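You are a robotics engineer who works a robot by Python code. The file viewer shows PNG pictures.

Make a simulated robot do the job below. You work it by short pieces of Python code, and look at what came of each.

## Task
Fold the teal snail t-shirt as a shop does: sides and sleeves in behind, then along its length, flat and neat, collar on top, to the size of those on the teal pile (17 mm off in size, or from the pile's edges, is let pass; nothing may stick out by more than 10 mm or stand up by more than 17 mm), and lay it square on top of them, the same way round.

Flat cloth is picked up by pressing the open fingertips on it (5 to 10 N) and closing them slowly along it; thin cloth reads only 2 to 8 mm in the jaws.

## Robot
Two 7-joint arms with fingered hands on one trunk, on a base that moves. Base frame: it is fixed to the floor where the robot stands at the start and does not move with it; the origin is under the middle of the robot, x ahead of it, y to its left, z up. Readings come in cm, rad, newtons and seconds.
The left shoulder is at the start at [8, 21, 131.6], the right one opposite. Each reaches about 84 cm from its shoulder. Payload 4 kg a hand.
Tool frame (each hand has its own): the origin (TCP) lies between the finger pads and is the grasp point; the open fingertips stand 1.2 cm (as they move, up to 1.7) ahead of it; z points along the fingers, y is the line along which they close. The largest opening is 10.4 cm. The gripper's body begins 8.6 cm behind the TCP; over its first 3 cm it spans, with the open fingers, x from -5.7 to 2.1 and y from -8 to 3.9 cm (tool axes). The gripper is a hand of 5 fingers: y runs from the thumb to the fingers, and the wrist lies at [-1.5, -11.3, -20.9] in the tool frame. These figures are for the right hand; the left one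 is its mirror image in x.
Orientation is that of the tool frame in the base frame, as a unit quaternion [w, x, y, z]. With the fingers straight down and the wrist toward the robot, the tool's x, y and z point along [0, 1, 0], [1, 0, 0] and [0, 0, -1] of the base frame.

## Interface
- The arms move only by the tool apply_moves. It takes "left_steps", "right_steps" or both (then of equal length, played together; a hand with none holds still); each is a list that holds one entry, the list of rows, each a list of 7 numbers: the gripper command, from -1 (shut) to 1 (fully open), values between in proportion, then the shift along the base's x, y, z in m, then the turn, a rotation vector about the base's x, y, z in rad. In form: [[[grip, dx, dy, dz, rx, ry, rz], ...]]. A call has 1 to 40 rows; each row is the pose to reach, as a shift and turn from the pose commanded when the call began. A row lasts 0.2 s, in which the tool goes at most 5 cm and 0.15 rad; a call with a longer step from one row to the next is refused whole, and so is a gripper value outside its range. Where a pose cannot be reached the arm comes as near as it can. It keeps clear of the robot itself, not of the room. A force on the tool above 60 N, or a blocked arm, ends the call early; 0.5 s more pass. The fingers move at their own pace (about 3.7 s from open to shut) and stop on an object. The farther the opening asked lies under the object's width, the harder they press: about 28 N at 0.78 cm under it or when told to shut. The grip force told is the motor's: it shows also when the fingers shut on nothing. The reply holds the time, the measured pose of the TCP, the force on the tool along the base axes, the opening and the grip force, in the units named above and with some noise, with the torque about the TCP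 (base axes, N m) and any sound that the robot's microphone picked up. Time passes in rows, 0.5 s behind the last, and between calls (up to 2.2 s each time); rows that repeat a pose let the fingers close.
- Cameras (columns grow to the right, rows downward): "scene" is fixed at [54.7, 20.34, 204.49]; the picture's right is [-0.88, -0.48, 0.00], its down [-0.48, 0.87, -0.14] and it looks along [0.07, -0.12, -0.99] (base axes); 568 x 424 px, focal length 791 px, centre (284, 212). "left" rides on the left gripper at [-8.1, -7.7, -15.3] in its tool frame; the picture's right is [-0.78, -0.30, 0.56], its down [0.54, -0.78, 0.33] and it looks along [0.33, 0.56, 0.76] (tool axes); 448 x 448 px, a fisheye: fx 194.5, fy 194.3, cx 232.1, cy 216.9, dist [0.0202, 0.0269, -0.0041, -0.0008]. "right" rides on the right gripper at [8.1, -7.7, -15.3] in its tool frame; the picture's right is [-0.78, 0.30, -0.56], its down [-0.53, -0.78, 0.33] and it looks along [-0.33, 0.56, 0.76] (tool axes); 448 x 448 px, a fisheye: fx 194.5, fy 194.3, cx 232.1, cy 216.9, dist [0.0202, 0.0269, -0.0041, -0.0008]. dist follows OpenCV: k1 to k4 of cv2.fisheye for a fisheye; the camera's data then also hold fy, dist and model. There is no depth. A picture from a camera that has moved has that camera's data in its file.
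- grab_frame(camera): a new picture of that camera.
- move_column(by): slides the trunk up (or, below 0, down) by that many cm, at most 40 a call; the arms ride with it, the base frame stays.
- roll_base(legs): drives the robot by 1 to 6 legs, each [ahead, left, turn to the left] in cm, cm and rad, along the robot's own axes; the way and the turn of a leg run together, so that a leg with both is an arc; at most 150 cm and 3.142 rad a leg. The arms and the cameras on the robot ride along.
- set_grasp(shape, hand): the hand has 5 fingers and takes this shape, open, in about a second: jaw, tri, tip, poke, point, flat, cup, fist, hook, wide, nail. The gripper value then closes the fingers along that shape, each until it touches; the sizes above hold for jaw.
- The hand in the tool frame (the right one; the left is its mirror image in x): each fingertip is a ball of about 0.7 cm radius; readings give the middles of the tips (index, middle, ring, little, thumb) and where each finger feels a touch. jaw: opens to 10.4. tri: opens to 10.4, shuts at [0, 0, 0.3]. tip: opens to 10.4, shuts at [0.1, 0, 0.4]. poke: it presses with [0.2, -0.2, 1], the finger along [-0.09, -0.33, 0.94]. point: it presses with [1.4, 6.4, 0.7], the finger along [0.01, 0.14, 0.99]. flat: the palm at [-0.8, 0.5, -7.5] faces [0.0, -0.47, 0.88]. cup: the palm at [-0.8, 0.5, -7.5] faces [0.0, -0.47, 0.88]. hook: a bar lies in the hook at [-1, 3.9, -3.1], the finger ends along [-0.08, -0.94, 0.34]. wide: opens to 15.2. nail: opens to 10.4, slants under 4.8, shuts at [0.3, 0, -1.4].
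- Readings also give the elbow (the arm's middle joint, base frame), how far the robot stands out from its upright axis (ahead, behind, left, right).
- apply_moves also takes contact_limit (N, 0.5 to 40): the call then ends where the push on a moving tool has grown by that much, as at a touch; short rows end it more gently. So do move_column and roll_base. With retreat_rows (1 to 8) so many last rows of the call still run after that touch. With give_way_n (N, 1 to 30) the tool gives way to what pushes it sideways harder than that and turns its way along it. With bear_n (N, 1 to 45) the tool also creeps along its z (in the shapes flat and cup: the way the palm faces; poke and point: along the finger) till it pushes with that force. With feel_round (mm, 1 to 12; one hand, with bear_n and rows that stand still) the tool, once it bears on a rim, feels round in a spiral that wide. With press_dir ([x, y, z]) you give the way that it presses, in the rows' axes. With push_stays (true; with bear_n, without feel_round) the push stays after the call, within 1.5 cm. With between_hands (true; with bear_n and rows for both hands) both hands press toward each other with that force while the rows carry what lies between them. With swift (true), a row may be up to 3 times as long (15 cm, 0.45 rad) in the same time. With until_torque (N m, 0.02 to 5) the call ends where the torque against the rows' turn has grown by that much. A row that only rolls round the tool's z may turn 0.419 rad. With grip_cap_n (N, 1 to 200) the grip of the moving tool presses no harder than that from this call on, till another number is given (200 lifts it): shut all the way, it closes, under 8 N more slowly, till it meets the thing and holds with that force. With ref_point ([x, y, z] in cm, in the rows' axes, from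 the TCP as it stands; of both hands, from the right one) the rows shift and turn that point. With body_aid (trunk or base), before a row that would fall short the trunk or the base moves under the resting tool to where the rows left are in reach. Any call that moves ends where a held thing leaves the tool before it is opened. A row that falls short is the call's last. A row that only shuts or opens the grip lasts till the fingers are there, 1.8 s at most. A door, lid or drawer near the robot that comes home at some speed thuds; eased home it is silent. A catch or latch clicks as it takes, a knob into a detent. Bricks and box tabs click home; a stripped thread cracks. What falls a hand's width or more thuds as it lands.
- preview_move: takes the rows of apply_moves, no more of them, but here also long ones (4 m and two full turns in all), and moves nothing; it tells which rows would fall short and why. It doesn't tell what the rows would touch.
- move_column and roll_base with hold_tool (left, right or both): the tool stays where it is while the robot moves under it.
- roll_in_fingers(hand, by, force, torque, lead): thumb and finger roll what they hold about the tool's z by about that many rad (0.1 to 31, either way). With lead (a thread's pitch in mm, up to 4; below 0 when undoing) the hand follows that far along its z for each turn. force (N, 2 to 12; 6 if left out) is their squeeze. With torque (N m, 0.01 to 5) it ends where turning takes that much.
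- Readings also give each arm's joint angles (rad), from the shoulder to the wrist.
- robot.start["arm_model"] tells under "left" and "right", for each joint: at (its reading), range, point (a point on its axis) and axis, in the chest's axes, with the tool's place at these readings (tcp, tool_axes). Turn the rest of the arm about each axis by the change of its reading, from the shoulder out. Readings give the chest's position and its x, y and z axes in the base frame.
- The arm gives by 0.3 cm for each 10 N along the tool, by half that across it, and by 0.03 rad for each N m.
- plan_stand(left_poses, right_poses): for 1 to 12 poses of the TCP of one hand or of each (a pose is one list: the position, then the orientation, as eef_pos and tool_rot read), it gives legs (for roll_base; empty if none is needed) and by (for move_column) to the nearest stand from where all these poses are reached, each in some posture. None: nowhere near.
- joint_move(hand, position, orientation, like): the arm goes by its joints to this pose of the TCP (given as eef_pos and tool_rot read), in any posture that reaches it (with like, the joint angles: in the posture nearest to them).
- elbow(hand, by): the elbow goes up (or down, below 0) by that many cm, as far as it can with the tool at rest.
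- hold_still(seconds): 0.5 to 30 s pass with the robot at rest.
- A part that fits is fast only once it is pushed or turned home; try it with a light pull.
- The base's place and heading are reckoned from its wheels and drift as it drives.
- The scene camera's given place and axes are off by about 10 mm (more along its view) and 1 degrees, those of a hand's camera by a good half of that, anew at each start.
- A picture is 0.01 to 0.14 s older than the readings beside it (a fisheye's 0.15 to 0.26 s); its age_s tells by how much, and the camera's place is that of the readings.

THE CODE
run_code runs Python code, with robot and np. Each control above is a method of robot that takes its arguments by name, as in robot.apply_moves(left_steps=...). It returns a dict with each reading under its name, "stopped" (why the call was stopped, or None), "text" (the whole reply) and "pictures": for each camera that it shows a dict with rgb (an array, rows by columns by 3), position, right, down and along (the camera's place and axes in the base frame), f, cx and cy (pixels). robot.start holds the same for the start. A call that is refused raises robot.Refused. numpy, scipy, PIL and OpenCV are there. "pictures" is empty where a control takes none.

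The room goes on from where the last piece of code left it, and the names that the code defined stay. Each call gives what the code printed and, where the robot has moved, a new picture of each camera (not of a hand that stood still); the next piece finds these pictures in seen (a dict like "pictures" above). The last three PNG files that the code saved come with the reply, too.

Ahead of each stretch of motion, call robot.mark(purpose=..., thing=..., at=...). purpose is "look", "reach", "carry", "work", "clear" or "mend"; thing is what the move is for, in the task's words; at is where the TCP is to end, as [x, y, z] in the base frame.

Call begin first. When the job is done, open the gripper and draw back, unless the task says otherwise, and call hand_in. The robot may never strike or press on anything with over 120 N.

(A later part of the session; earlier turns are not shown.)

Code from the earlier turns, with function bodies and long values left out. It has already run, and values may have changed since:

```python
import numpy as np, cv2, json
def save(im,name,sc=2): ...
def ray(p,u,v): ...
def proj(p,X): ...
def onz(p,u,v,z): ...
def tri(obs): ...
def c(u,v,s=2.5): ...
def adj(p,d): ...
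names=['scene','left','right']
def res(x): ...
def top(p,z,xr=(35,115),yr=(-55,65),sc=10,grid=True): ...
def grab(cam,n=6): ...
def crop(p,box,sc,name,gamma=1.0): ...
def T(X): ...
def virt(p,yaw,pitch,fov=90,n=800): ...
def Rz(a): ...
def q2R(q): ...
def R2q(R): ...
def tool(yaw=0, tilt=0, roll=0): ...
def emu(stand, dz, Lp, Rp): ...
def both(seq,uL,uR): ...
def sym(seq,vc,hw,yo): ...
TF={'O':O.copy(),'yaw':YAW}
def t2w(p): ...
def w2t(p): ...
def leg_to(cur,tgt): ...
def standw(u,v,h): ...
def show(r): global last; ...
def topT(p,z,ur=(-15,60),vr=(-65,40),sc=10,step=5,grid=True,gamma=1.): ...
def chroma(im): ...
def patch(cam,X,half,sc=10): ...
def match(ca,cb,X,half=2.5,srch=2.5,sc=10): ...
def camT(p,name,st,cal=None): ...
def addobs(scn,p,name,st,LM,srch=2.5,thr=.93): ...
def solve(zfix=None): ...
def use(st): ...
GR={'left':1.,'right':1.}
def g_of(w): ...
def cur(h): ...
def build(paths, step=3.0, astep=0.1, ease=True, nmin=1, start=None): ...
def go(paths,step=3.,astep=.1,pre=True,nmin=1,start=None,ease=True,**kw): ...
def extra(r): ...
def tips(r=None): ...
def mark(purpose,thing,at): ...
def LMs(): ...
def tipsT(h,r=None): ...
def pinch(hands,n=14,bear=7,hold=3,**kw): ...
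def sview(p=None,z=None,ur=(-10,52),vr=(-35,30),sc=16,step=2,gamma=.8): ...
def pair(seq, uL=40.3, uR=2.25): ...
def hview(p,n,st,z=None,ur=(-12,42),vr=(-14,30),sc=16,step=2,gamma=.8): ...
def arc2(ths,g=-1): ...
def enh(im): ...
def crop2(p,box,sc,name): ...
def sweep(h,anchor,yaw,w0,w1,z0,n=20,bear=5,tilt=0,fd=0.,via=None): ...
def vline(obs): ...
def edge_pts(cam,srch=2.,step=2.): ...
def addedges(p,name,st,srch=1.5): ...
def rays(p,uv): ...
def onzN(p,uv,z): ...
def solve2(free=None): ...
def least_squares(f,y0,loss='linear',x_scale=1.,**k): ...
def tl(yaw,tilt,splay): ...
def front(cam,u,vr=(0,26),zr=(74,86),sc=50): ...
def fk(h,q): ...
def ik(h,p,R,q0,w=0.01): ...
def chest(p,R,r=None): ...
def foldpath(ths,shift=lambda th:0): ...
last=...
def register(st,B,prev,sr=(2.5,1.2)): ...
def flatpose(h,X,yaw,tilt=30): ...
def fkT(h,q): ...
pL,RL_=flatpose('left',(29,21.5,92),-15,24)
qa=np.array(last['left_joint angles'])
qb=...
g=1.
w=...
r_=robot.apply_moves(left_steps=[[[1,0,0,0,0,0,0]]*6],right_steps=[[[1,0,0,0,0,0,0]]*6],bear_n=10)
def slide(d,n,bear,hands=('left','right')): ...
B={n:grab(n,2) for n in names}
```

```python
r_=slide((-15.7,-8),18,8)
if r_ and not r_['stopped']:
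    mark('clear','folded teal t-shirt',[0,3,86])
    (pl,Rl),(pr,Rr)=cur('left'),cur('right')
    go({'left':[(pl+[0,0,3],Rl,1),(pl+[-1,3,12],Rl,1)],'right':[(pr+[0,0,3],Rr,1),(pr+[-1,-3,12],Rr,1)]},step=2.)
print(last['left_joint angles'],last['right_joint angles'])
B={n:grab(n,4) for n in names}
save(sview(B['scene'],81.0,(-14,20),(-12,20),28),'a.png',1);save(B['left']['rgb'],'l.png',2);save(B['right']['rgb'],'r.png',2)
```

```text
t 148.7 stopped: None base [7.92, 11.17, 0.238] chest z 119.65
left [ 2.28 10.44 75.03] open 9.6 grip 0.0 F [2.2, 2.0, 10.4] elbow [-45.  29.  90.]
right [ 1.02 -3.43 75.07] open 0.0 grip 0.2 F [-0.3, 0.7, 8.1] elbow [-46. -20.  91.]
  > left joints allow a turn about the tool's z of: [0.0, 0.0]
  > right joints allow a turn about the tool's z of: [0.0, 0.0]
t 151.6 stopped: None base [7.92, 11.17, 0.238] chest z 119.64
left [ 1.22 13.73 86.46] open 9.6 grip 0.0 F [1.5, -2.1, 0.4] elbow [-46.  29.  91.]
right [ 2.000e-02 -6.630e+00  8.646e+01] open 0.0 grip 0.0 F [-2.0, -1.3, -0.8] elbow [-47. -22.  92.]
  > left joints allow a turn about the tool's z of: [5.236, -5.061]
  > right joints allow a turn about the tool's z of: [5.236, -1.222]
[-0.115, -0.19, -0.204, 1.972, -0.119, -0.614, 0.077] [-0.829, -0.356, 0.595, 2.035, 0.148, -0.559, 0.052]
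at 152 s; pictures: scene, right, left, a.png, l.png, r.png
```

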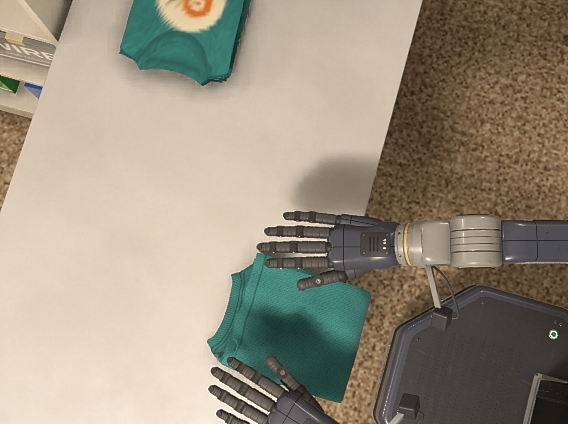

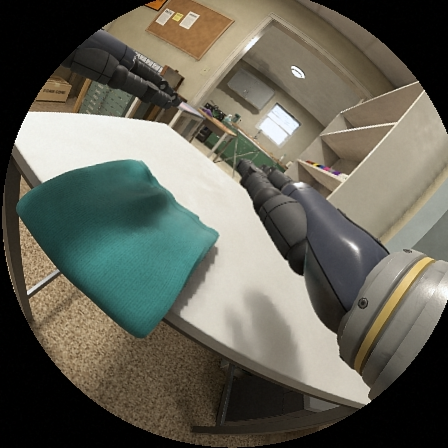

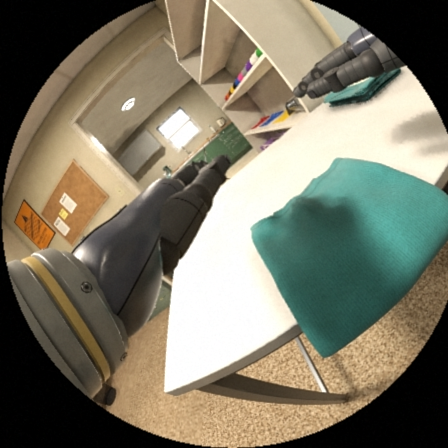

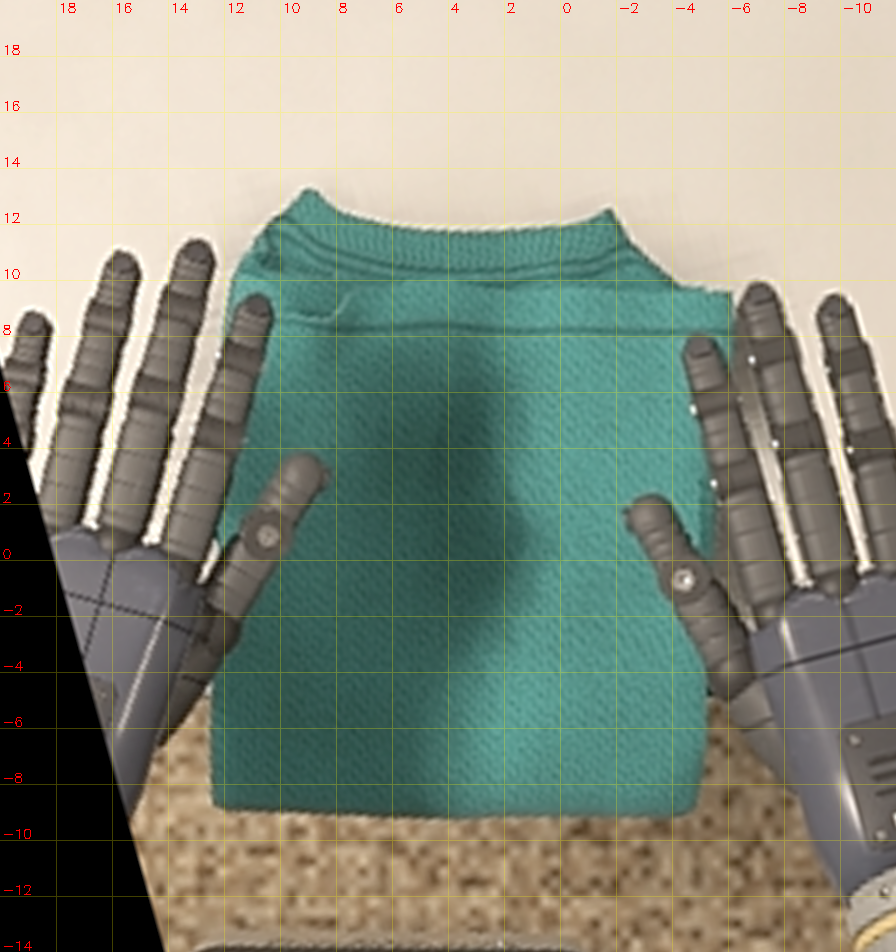

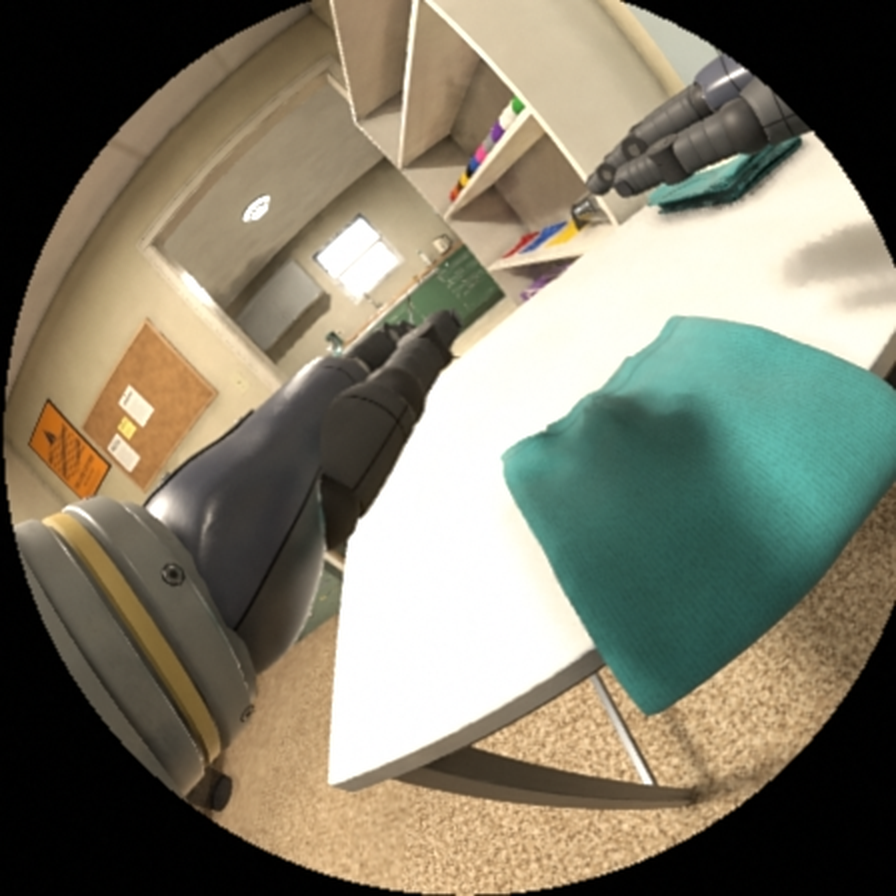

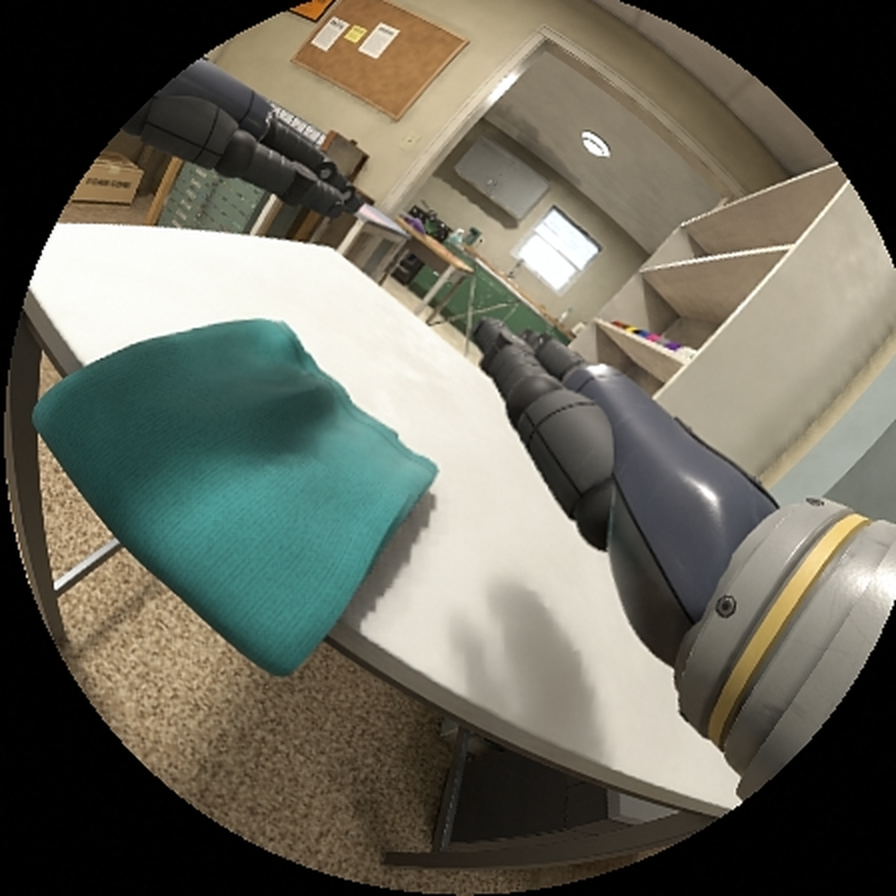

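```python
SL,SR=-10,26
g=1.
pre={'left':[((-7,13,88),tl(0,55,-12),g),((-13.5,11.3,81),tl(0,82,SL),g)],'right':[((-7,-6,88),tl(0,55,20),g),((-13.5,-5.8,81),tl(0,82,SR),g)]}
grip={'left':[((-6.6,10,81),tl(0,82,SL),g),((-4,10,90),tl(0,60,SL),g),((3,10,100),tl(0,25,SL),g),((10,10,104),tl(0,0,SL),g)],'right':[((-6.6,-2.6,81),tl(0,82,SR),g),((-4,-2.6,90),tl(0,60,SR),g),((3,-2.6,100),tl(0,25,SR),g),((10,-2.6,104),tl(0,0,SR),g)]}
print(robot.preview_move(**build({h:pre[h]+grip[h] for h in pre},3,.12))['text'].split('left fingertips')[0])
def lay(seq,yaw=-90,uc=31.4,half=6.3):
    e=np.array([-np.sin(np.radians(yaw)),np.cos(np.radians(yaw)),0])
    return {'left':[(np.array([uc,v,z])+e*half,tl(yaw,t,SL),g) for v,z,t,g in seq],'right':[(np.array([uc,v,z])-e*half,tl(yaw,t,SR),g) for v,z,t,g in seq]}
seq=[(-16,101,-15,-1),(-29,97,-25,-1),(-40,91,-32,-1),(-47.5,86.5,-38,-1),(-51,87,-33,0),(-51,94,-20,0)]
def emu2(stand,dz,paths):
    bx,by,bh=last['robot x, y, heading'];M=Rz(bh-TF['yaw']-np.radians(stand[2]));c0=w2t([bx,by,0])
    P={h:[(M@(np.array(p,float)-[stand[0],stand[1],dz])+c0,M@R,g) for p,R,g in w] for h,w in paths.items()}
    P={h:[(np.array([5,c0[1]+(10 if h=='left' else -10),98.]),tl(0,10,SL if h=='left' else SR),1)]+w for h,w in P.items()}
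    rows=build(P,5.5,.16,ease=False);return len(rows['left_steps'][0]),robot.preview_move(**rows)['text'].split('left fingertips')[0]
for st in[(-19.5,-27,-45),(-21,-27,-50),(-19,-25,-45),(-20,-30,-42)]:
  for dz in(0,-6): print(st,dz,emu2(st,dz,lay(seq)))
```

```text
every row is in reach

(-19.5, -27, -45) 0 (23, 'every row is in reach\n')
(-19.5, -27, -45) -6 (23, 'left hand would fall short: row 11 (row 11: the arm would meet the other arm; short by 3.1 cm and 0.035 rad; another posture of the arm reaches the last pose; with body_aid the robot looks for a place from which the rows are in reach)\nright hand would fall short: row 11 (row 11: the arm would meet the other arm; short by 5.2 cm and 0.052 rad; another posture of the arm reaches the last pose; with body_aid the robot looks for a place from which the rows are in reach)\n')
(-21, -27, -50) 0 (23, 'left hand would fall short: row 11, 12 (row 11: the arm would meet the other arm; short by 3.3 cm and 0.035 rad; another posture of the arm reaches the last pose; with body_aid the robot looks for a place from which the rows are in reach)\nright hand would fall short: row 11, 12 (row 11: the arm would meet the other arm; short by 4.8 cm and 0.052 rad; another posture of the arm reaches the last pose; with body_aid the robot looks for a place from which the rows are in reach)\n')
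(-21, -27, -50) -6 (24, 'left hand would fall short: row 11 (row 11: the arm would meet the other arm; short by 3.5 cm and 0.052 rad; another posture of the arm reaches the last pose; with body_aid the robot looks for a place from which the rows are in reach)\nright hand would fall short: row 11 (row 11: the arm would meet the other arm; short by 2.6 cm and 0.017 rad; another posture of the arm reaches the last pose; with body_aid the robot looks for a place from which the rows are in reach)\n')
(-19, -25, -45) 0 (22, 'left hand would fall short: row 11 (row 11: the arm would meet the other arm; short by 3.7 cm and 0.07 rad; another posture of the arm reaches the last pose; with body_aid the robot looks for a place from which the rows are in reach)\nright hand would fall short: row 11 (row 11: the arm would meet the other arm; short by 5.6 cm and 0.087 rad; another posture of the arm reaches the last pose; with body_aid the robot looks for a place from which the rows are in reach)\n')
(-19, -25, -45) -6 (22, 'left hand would fall short: row 12, 13, 14, 15 (row 12: the arm would meet the other arm; short by 1.2 cm and 0.035 rad; another posture of the arm reaches the last pose; with body_aid the robot looks for a place from which the rows are in reach)\nright hand would fall short: row 11, 12, 13, 14 (row 11: the arm would meet the other arm; short by 6.5 cm and 0.105 rad; another posture of the arm reaches the last pose; with body_aid the robot looks for a place from which the rows are in reach)\n')
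(-20, -30, -42) 0 (23, 'left hand would fall short: row 11 (row 11: the arm would meet the other arm; short by 3.1 cm and 0.07 rad; another posture of the arm reaches the last pose; with body_aid the robot looks for a place from which the rows are in reach)\nright hand would fall short: row 11 (row 11: the arm would meet the other arm; short by 2.5 cm and 0.035 rad; another posture of the arm reaches the last pose; with body_aid the robot looks for a place from which the rows are in reach)\n')
(-20, -30, -42) -6 (23, 'left hand would fall short: row 11 (row 11: the arm would meet the other arm; short by 3.2 cm and 0.052 rad; another posture of the arm reaches the last pose; with body_aid the robot looks for a place from which the rows are in reach)\nright hand would fall short: row 11 (row 11: the arm would meet the other arm; short by 5.5 cm and 0.052 rad; another posture of the arm reaches the last pose; with body_aid the robot looks for a place from which the rows are in reach)\n')
at 152 s; pictures: scene
```

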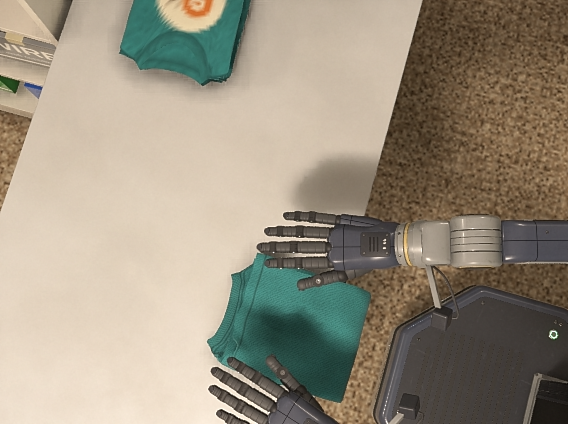

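```python
def pairpose(c,yaw,t,g=-1,half=6.3):
    e=np.array([-np.sin(np.radians(yaw)),np.cos(np.radians(yaw)),0]);c=np.array(c,float)
    return (c+e*half,tl(yaw,t,SL),g),(c-e*half,tl(yaw,t,SR),g)
def pairs(lst):
    P=[pairpose(*a) for a in lst];return {'left':[p[0] for p in P],'right':[p[1] for p in P]}
def emu3(stand,dz,lst,lead):
    bx,by,bh=last['robot x, y, heading'];a=np.degrees(bh-TF['yaw'])-stand[2];M=Rz(np.radians(a));c0=w2t([bx,by,0])
    l2=lead+[(M@(np.array(c,float)-[stand[0],stand[1],dz])+c0,yaw+a,t) for c,yaw,t in lst]
    rows=build(pairs(l2),4,.12,ease=False);return len(rows['left_steps'][0]),robot.preview_move(**rows)['text'].split('left fingertips')[0][:330]
lst=[((31.4,-22,102),-90,-15),((31.4,-29,98),-90,-22),((31.4,-40,91),-90,-32),((31.4,-47.5,86.5),-90,-38),((31.4,-51,87),-90,-33),((31.4,-51,94),-90,-20)]
for st in[(-19.5,-27,-45),(-19.5,-24,-45),(-19.5,-21,-45),(-20,-24,-50),(-20,-24,-40),(-20,-21,-50)]:
  for dz in(0,-4): print(st,dz,emu3(st,dz,lst,[((3,4,100),0,20),((6,6,104),-45,-5)]))
```

```text
(-19.5, -27, -45) 0 (33, 'every row is in reach\n')
(-19.5, -27, -45) -4 (33, 'left hand would fall short: row 20 (row 20: the arm would meet the other arm; short by 3.7 cm and 0.017 rad; another posture of the arm reaches the last pose; with body_aid the robot looks for a place from which the rows are in reach)\nright hand would fall short: row 19, 20 (row 19: the arm would meet the other arm; short by 1.6')
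(-19.5, -24, -45) 0 (33, 'every row is in reach\n')
(-19.5, -24, -45) -4 (33, 'left hand would fall short: row 20, 21 (row 20: the arm would meet the other arm; short by 2.2 cm and 0.0 rad; another posture of the arm reaches the last pose; with body_aid the robot looks for a place from which the rows are in reach)\nright hand would fall short: row 20 (row 20: the arm would meet the other arm; short by 3.2 c')
(-19.5, -21, -45) 0 (32, 'every row is in reach\n')
(-19.5, -21, -45) -4 (32, 'left hand would fall short: row 20 (row 20: the arm would meet the other arm; short by 2.0 cm and 0.017 rad; another posture of the arm reaches the last pose; with body_aid the robot looks for a place from which the rows are in reach)\nright hand would fall short: row 20 (row 20: the arm would meet the other arm; short by 1.3 cm ')
(-20, -24, -50) 0 (34, 'right hand would fall short: row 20 (row 20: the arm would meet the other arm; short by 3.6 cm and 0.0 rad; another posture of the arm reaches the last pose; with body_aid the robot looks for a place from which the rows are in reach)\n')
(-20, -24, -50) -4 (34, 'left hand would fall short: row 21 (row 21: the arm would meet the other arm; short by 3.6 cm and 0.017 rad; another posture of the arm reaches the last pose; with body_aid the robot looks for a place from which the rows are in reach)\nright hand would fall short: row 20 (row 20: the arm would meet the other arm; short by 3.6 cm ')
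(-20, -24, -40) 0 (32, 'right hand would fall short: row 21 (row 21: the arm would meet the other arm; short by 1.0 cm and 0.017 rad; another posture of the arm reaches the last pose; with body_aid the robot looks for a place from which the rows are in reach)\n')
(-20, -24, -40) -4 (32, 'right hand would fall short: row 20 (row 20: the arm would meet the other arm; short by 1.2 cm and 0.0 rad; another posture of the arm reaches the last pose; with body_aid the robot looks for a place from which the rows are in reach)\n')
(-20, -21, -50) 0 (33, 'every row is in reach\n')
(-20, -21, -50) -4 (33, 'left hand would fall short: row 20, 21 (row 20: the arm would meet the other arm; short by 0.9 cm and 0.0 rad; another posture of the arm reaches the last pose; with body_aid the robot looks for a place from which the rows are in reach)\nright hand would fall short: row 20 (row 20: the arm would meet the other arm; short by 3.3 c')
at 152 s; pictures: scene
```

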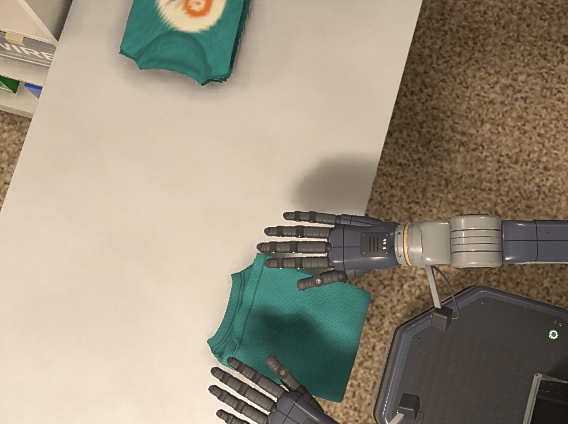

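```python
mark('reach','folded teal t-shirt, corners of its folded end',[-6.7,3.7,81])
g=1.
r_=go({'left':[((-7,13,88),tl(0,55,-12),g),((-13,11.1,81),tl(0,82,SL),g)],'right':[((-7,-6,88),tl(0,55,20),g),((-13,-5.4,81),tl(0,82,SR),g)]},step=2,astep=.08)
print(last['left_joint angles'],last['right_joint angles'])
if r_:
    for h in('left','right'): last=robot.set_grasp(shape='jaw',hand=h);GR[h]=1.
    show(last)
B={n:grab(n,4) for n in names}
cl=camT(B['left'],'left',5);cr=camT(B['right'],'right',5)
save(np.vstack([front(cl,-8,(-9,17),(76,85)),front(cr,-8,(-9,17),(76,85))]),'c.png',1)
save(sview(B['scene'],81.0,(-14,20),(-12,20),28),'a.png',1)
```

```text
t 155.7 stopped: None base [7.92, 11.17, 0.238] chest z 119.58
left [-13.03  11.09  81.04] open 9.6 grip 0.0 F [2.6, -4.4, 2.2] elbow [-54.  21.  95.]
right [-13.    -5.46  81.03] open 0.0 grip 0.1 F [-2.4, -5.4, 1.3] elbow [-53. -21.  94.]
  > left joints allow a turn about the tool's z of: [2.618, 0.0]
  > right joints allow a turn about the tool's z of: [2.269, -3.142]
[0.443, -0.557, -0.473, 1.138, -0.288, 1.41, -0.045] [-0.45, -0.496, 0.152, 1.185, -0.051, 1.4, 0.19]
t 157.5 stopped: None base [7.92, 11.17, 0.238] chest z 119.58
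left [-13.02  11.09  81.04] open 9.6 grip 0.0 F [2.7, -4.4, 2.3] elbow [-54.  21.  95.]
right [-12.99  -5.45  81.02] open 9.99 grip 0.0 F [-2.3, -5.4, 1.1] elbow [-53. -21.  94.]
at 159 s; pictures: scene, right, left, c.png, a.png
```

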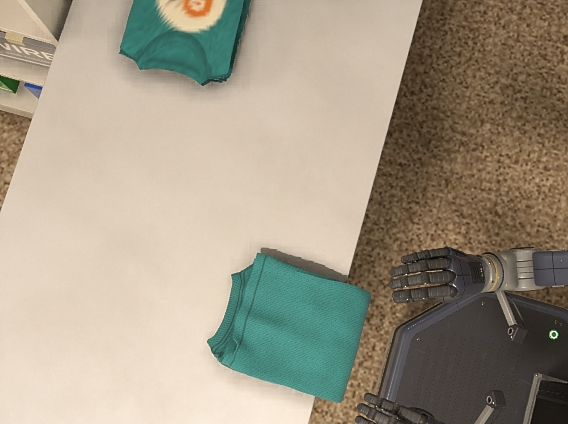

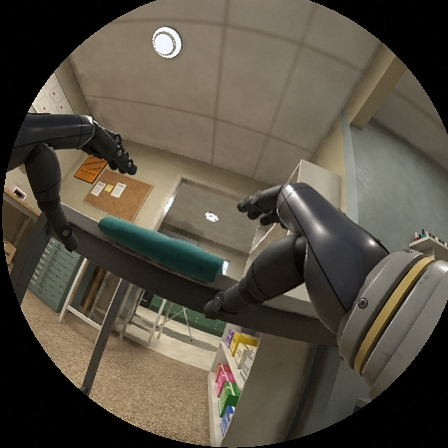

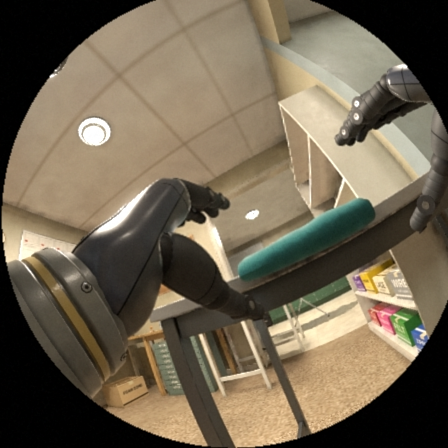

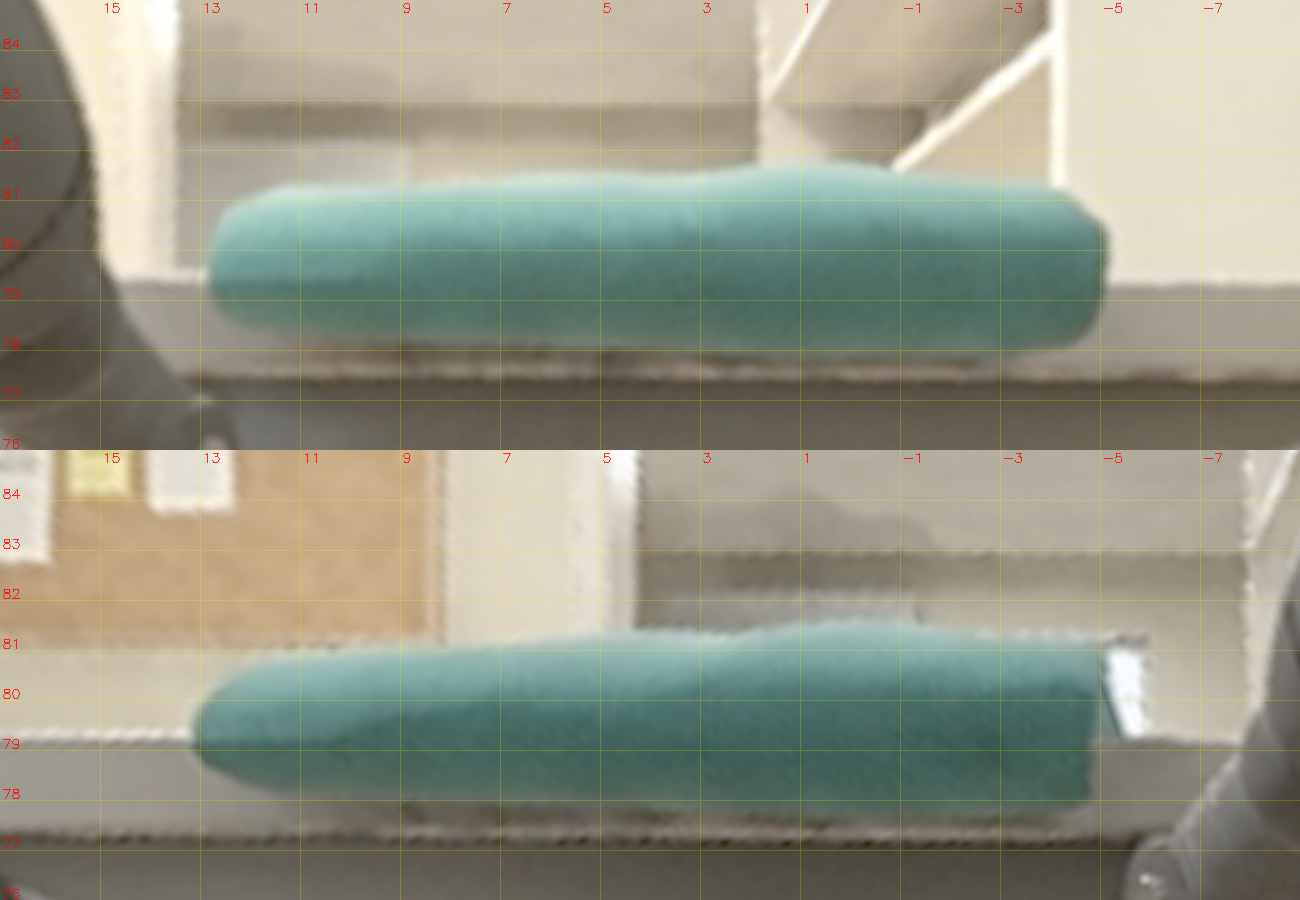

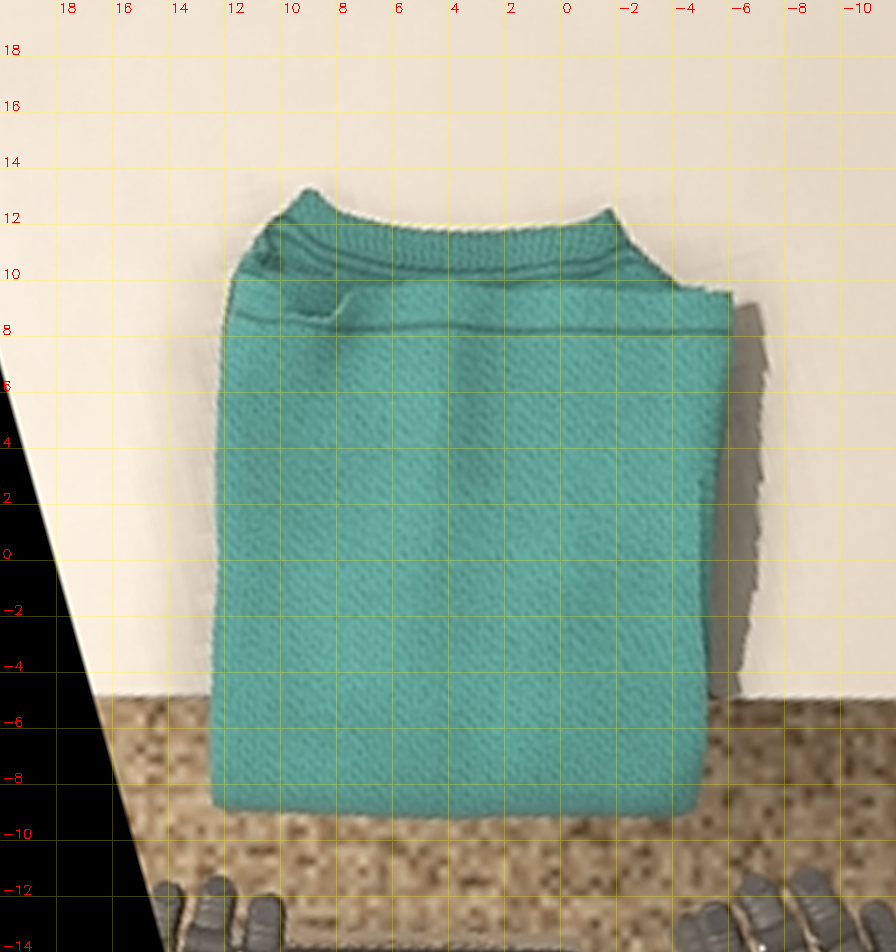

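```python
import inspect
print(names)
B={n:grab(n,3) for n in names}
for n in names: save(B[n]['rgb'], n+'.png', 2)
```

```text
['scene', 'left', 'right']
at 161 s; pictures: scene.png, left.png, right.png
```

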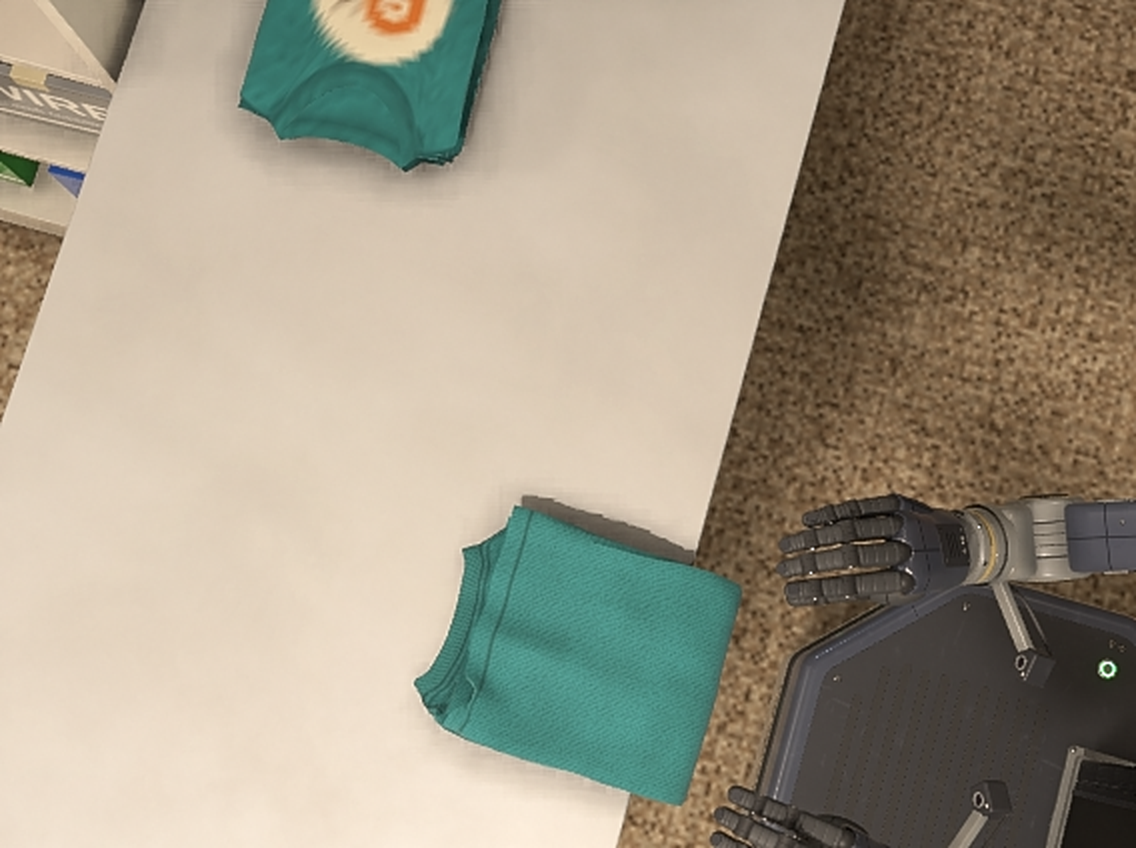

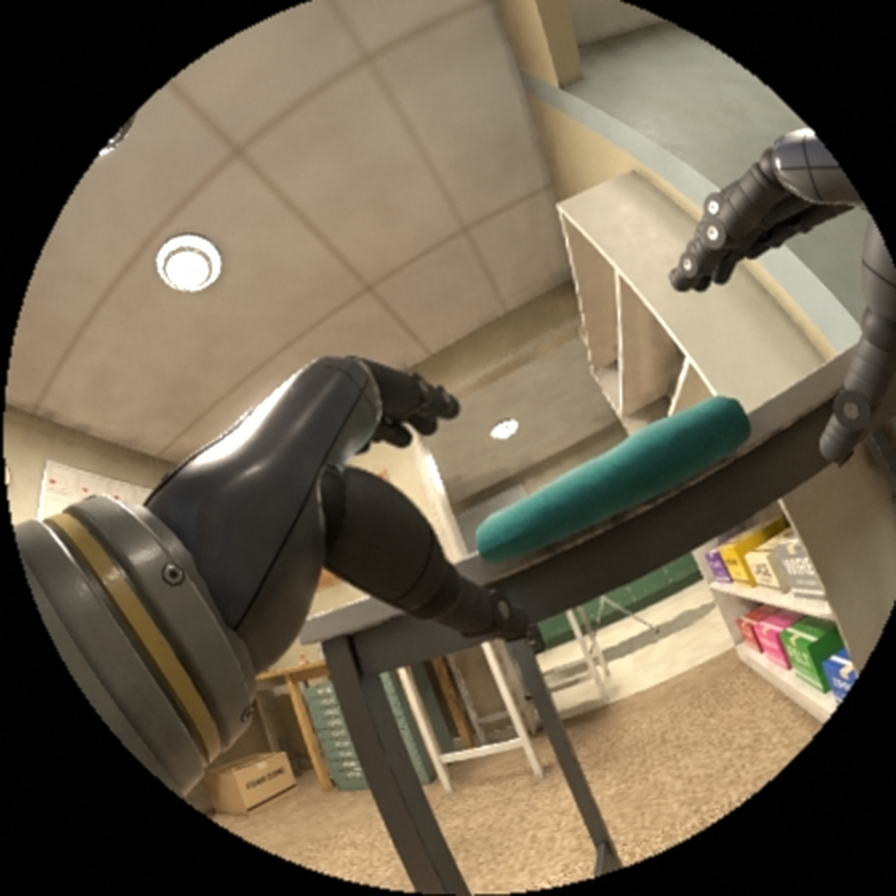

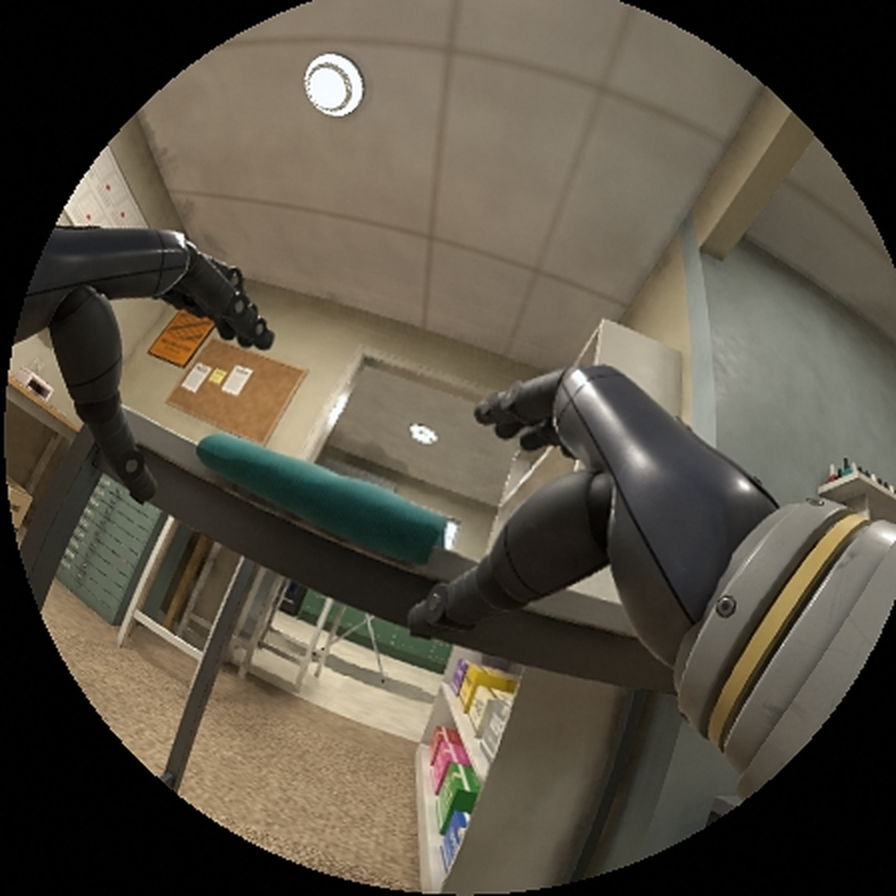

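```python
mark('reach','teal snail t-shirt (folded end)',(-6.8,3.7,80.6))
RL,RR=tl(0,82,SL),tl(0,82,SR)
r=go({'left':[((-10.2,10.4,80.3),RL,g_of(8.2)),((-6.8,10.0,80.1),RL,g_of(6.6))],
      'right':[((-10.2,-3.6,80.3),RR,g_of(8.2)),((-6.8,-2.6,80.1),RR,g_of(6.6))]},step=1.0,nmin=8,contact_limit=12)
for h in('left','right'): print(h,np.round(tipsT(h),1).tolist())
B={n:grab(n,3) for n in names}
for n in names: save(B[n]['rgb'], n+'.png', 2)
```

```text
t 164.8 stopped: None base [7.92, 11.17, 0.238] chest z 119.58
left [-6.79  9.99 80.08] open 6.57 grip 0.0 F [1.1, -5.2, 2.5] elbow [-49.  22.  92.]
right [-6.79 -2.53 80.08] open 6.69 grip 0.1 F [-3.5, -4.9, -0.4] elbow [-48. -19.  92.]
  > left joints allow a turn about the tool's z of: [2.443, -0.175]
  > right joints allow a turn about the tool's z of: [2.793, -2.967]
left [[-6.0, 9.4, 84.0], [-5.7, 11.0, 84.0], [-5.7, 12.6, 84.1], [-6.7, 14.4, 84.2], [-7.1, 10.0, 76.0]]
right [[-6.2, -1.8, 84.1], [-5.4, -3.4, 84.0], [-5.0, -4.9, 83.9], [-5.5, -7.0, 84.1], [-7.1, -2.4, 76.1]]
at 165 s; pictures: scene, right, left, scene.png, left.png, right.png
```

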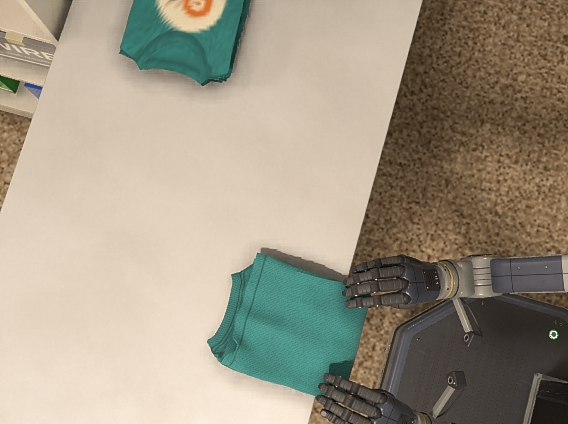

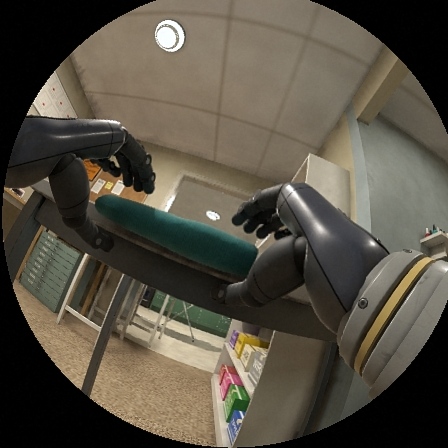

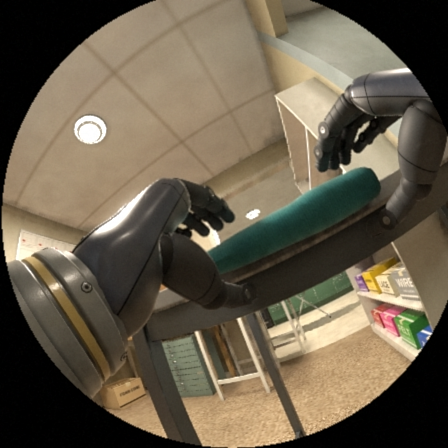

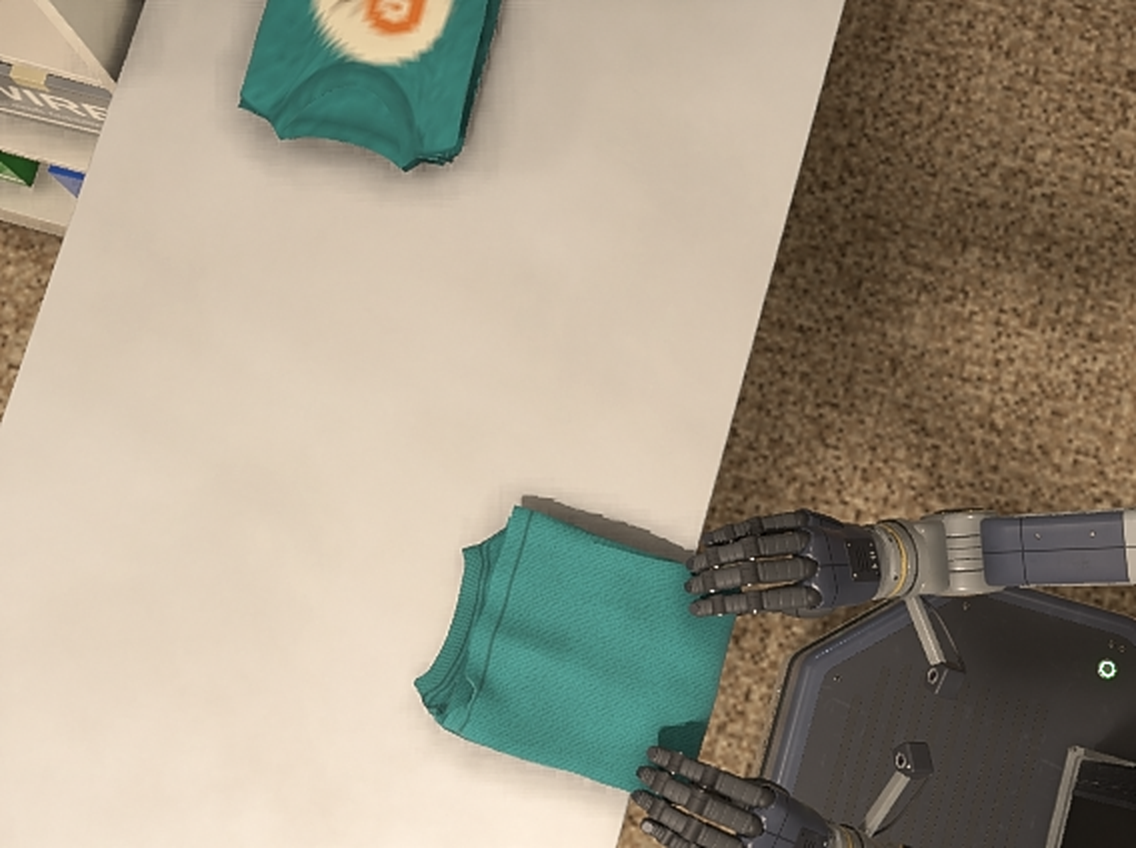

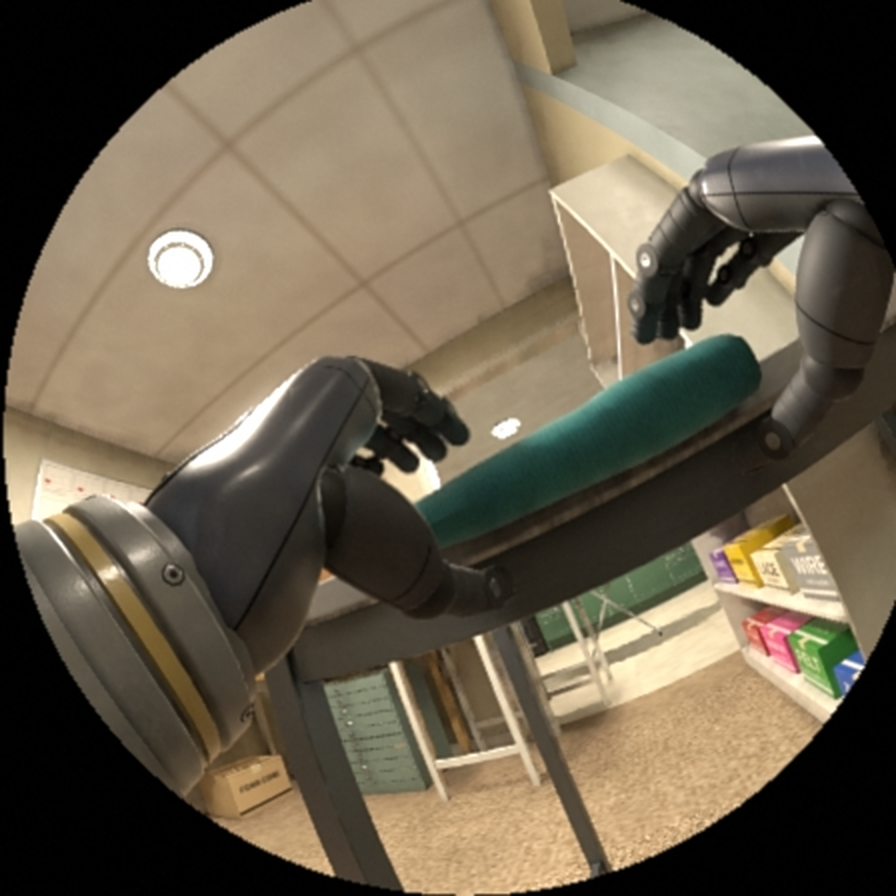

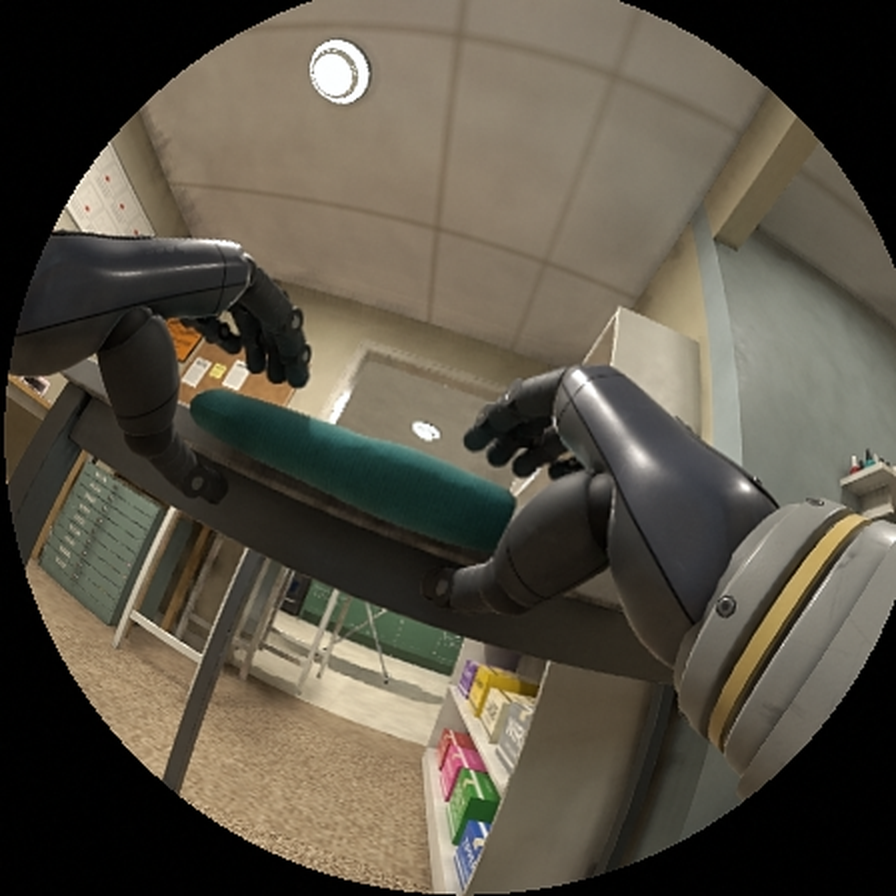

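```python
mark('reach','teal snail t-shirt (folded end)',(-6.7,3.7,81.1))
r=go({'left':[((-6.8,10.0,80.6),RL,g_of(3.6)),((-6.7,10.0,81.1),RL,-1),((-6.7,10.0,81.1),RL,-1)],
      'right':[((-6.8,-2.6,80.6),RR,g_of(3.6)),((-6.7,-2.6,81.1),RR,-1),((-6.7,-2.6,81.1),RR,-1)]},step=1.0,nmin=15,ease=False,grip_cap_n=16)
for h in('left','right'): print(h,np.round(tipsT(h),1).tolist())
B={n:grab(n,3) for n in names}
for n in names: save(B[n]['rgb'], n+'.png', 2)
```

```text
t 168.8 stopped: None base [7.92, 11.17, 0.238] chest z 119.58
left [-6.68 10.03 81.05] open 0.9 grip 16.1 F [2.5, -3.1, 2.6] elbow [-50.  22.  93.]
right [-6.7  -2.65 81.04] open 0.84 grip 16.0 F [-3.2, -5.2, -0.5] elbow [-48. -19.  92.]
  > left joints allow a turn about the tool's z of: [2.443, -0.175]
  > right joints allow a turn about the tool's z of: [2.793, -2.967]
left [[-6.3, 9.4, 82.1], [-5.9, 11.0, 82.1], [-6.0, 12.7, 81.7], [-7.1, 14.5, 82.0], [-6.7, 9.9, 80.5]]
right [[-6.5, -2.0, 82.1], [-5.8, -3.6, 82.0], [-5.4, -5.2, 81.6], [-5.8, -7.1, 81.8], [-6.7, -2.5, 80.2]]
at 169 s; pictures: scene, right, left, scene.png, left.png, right.png
```

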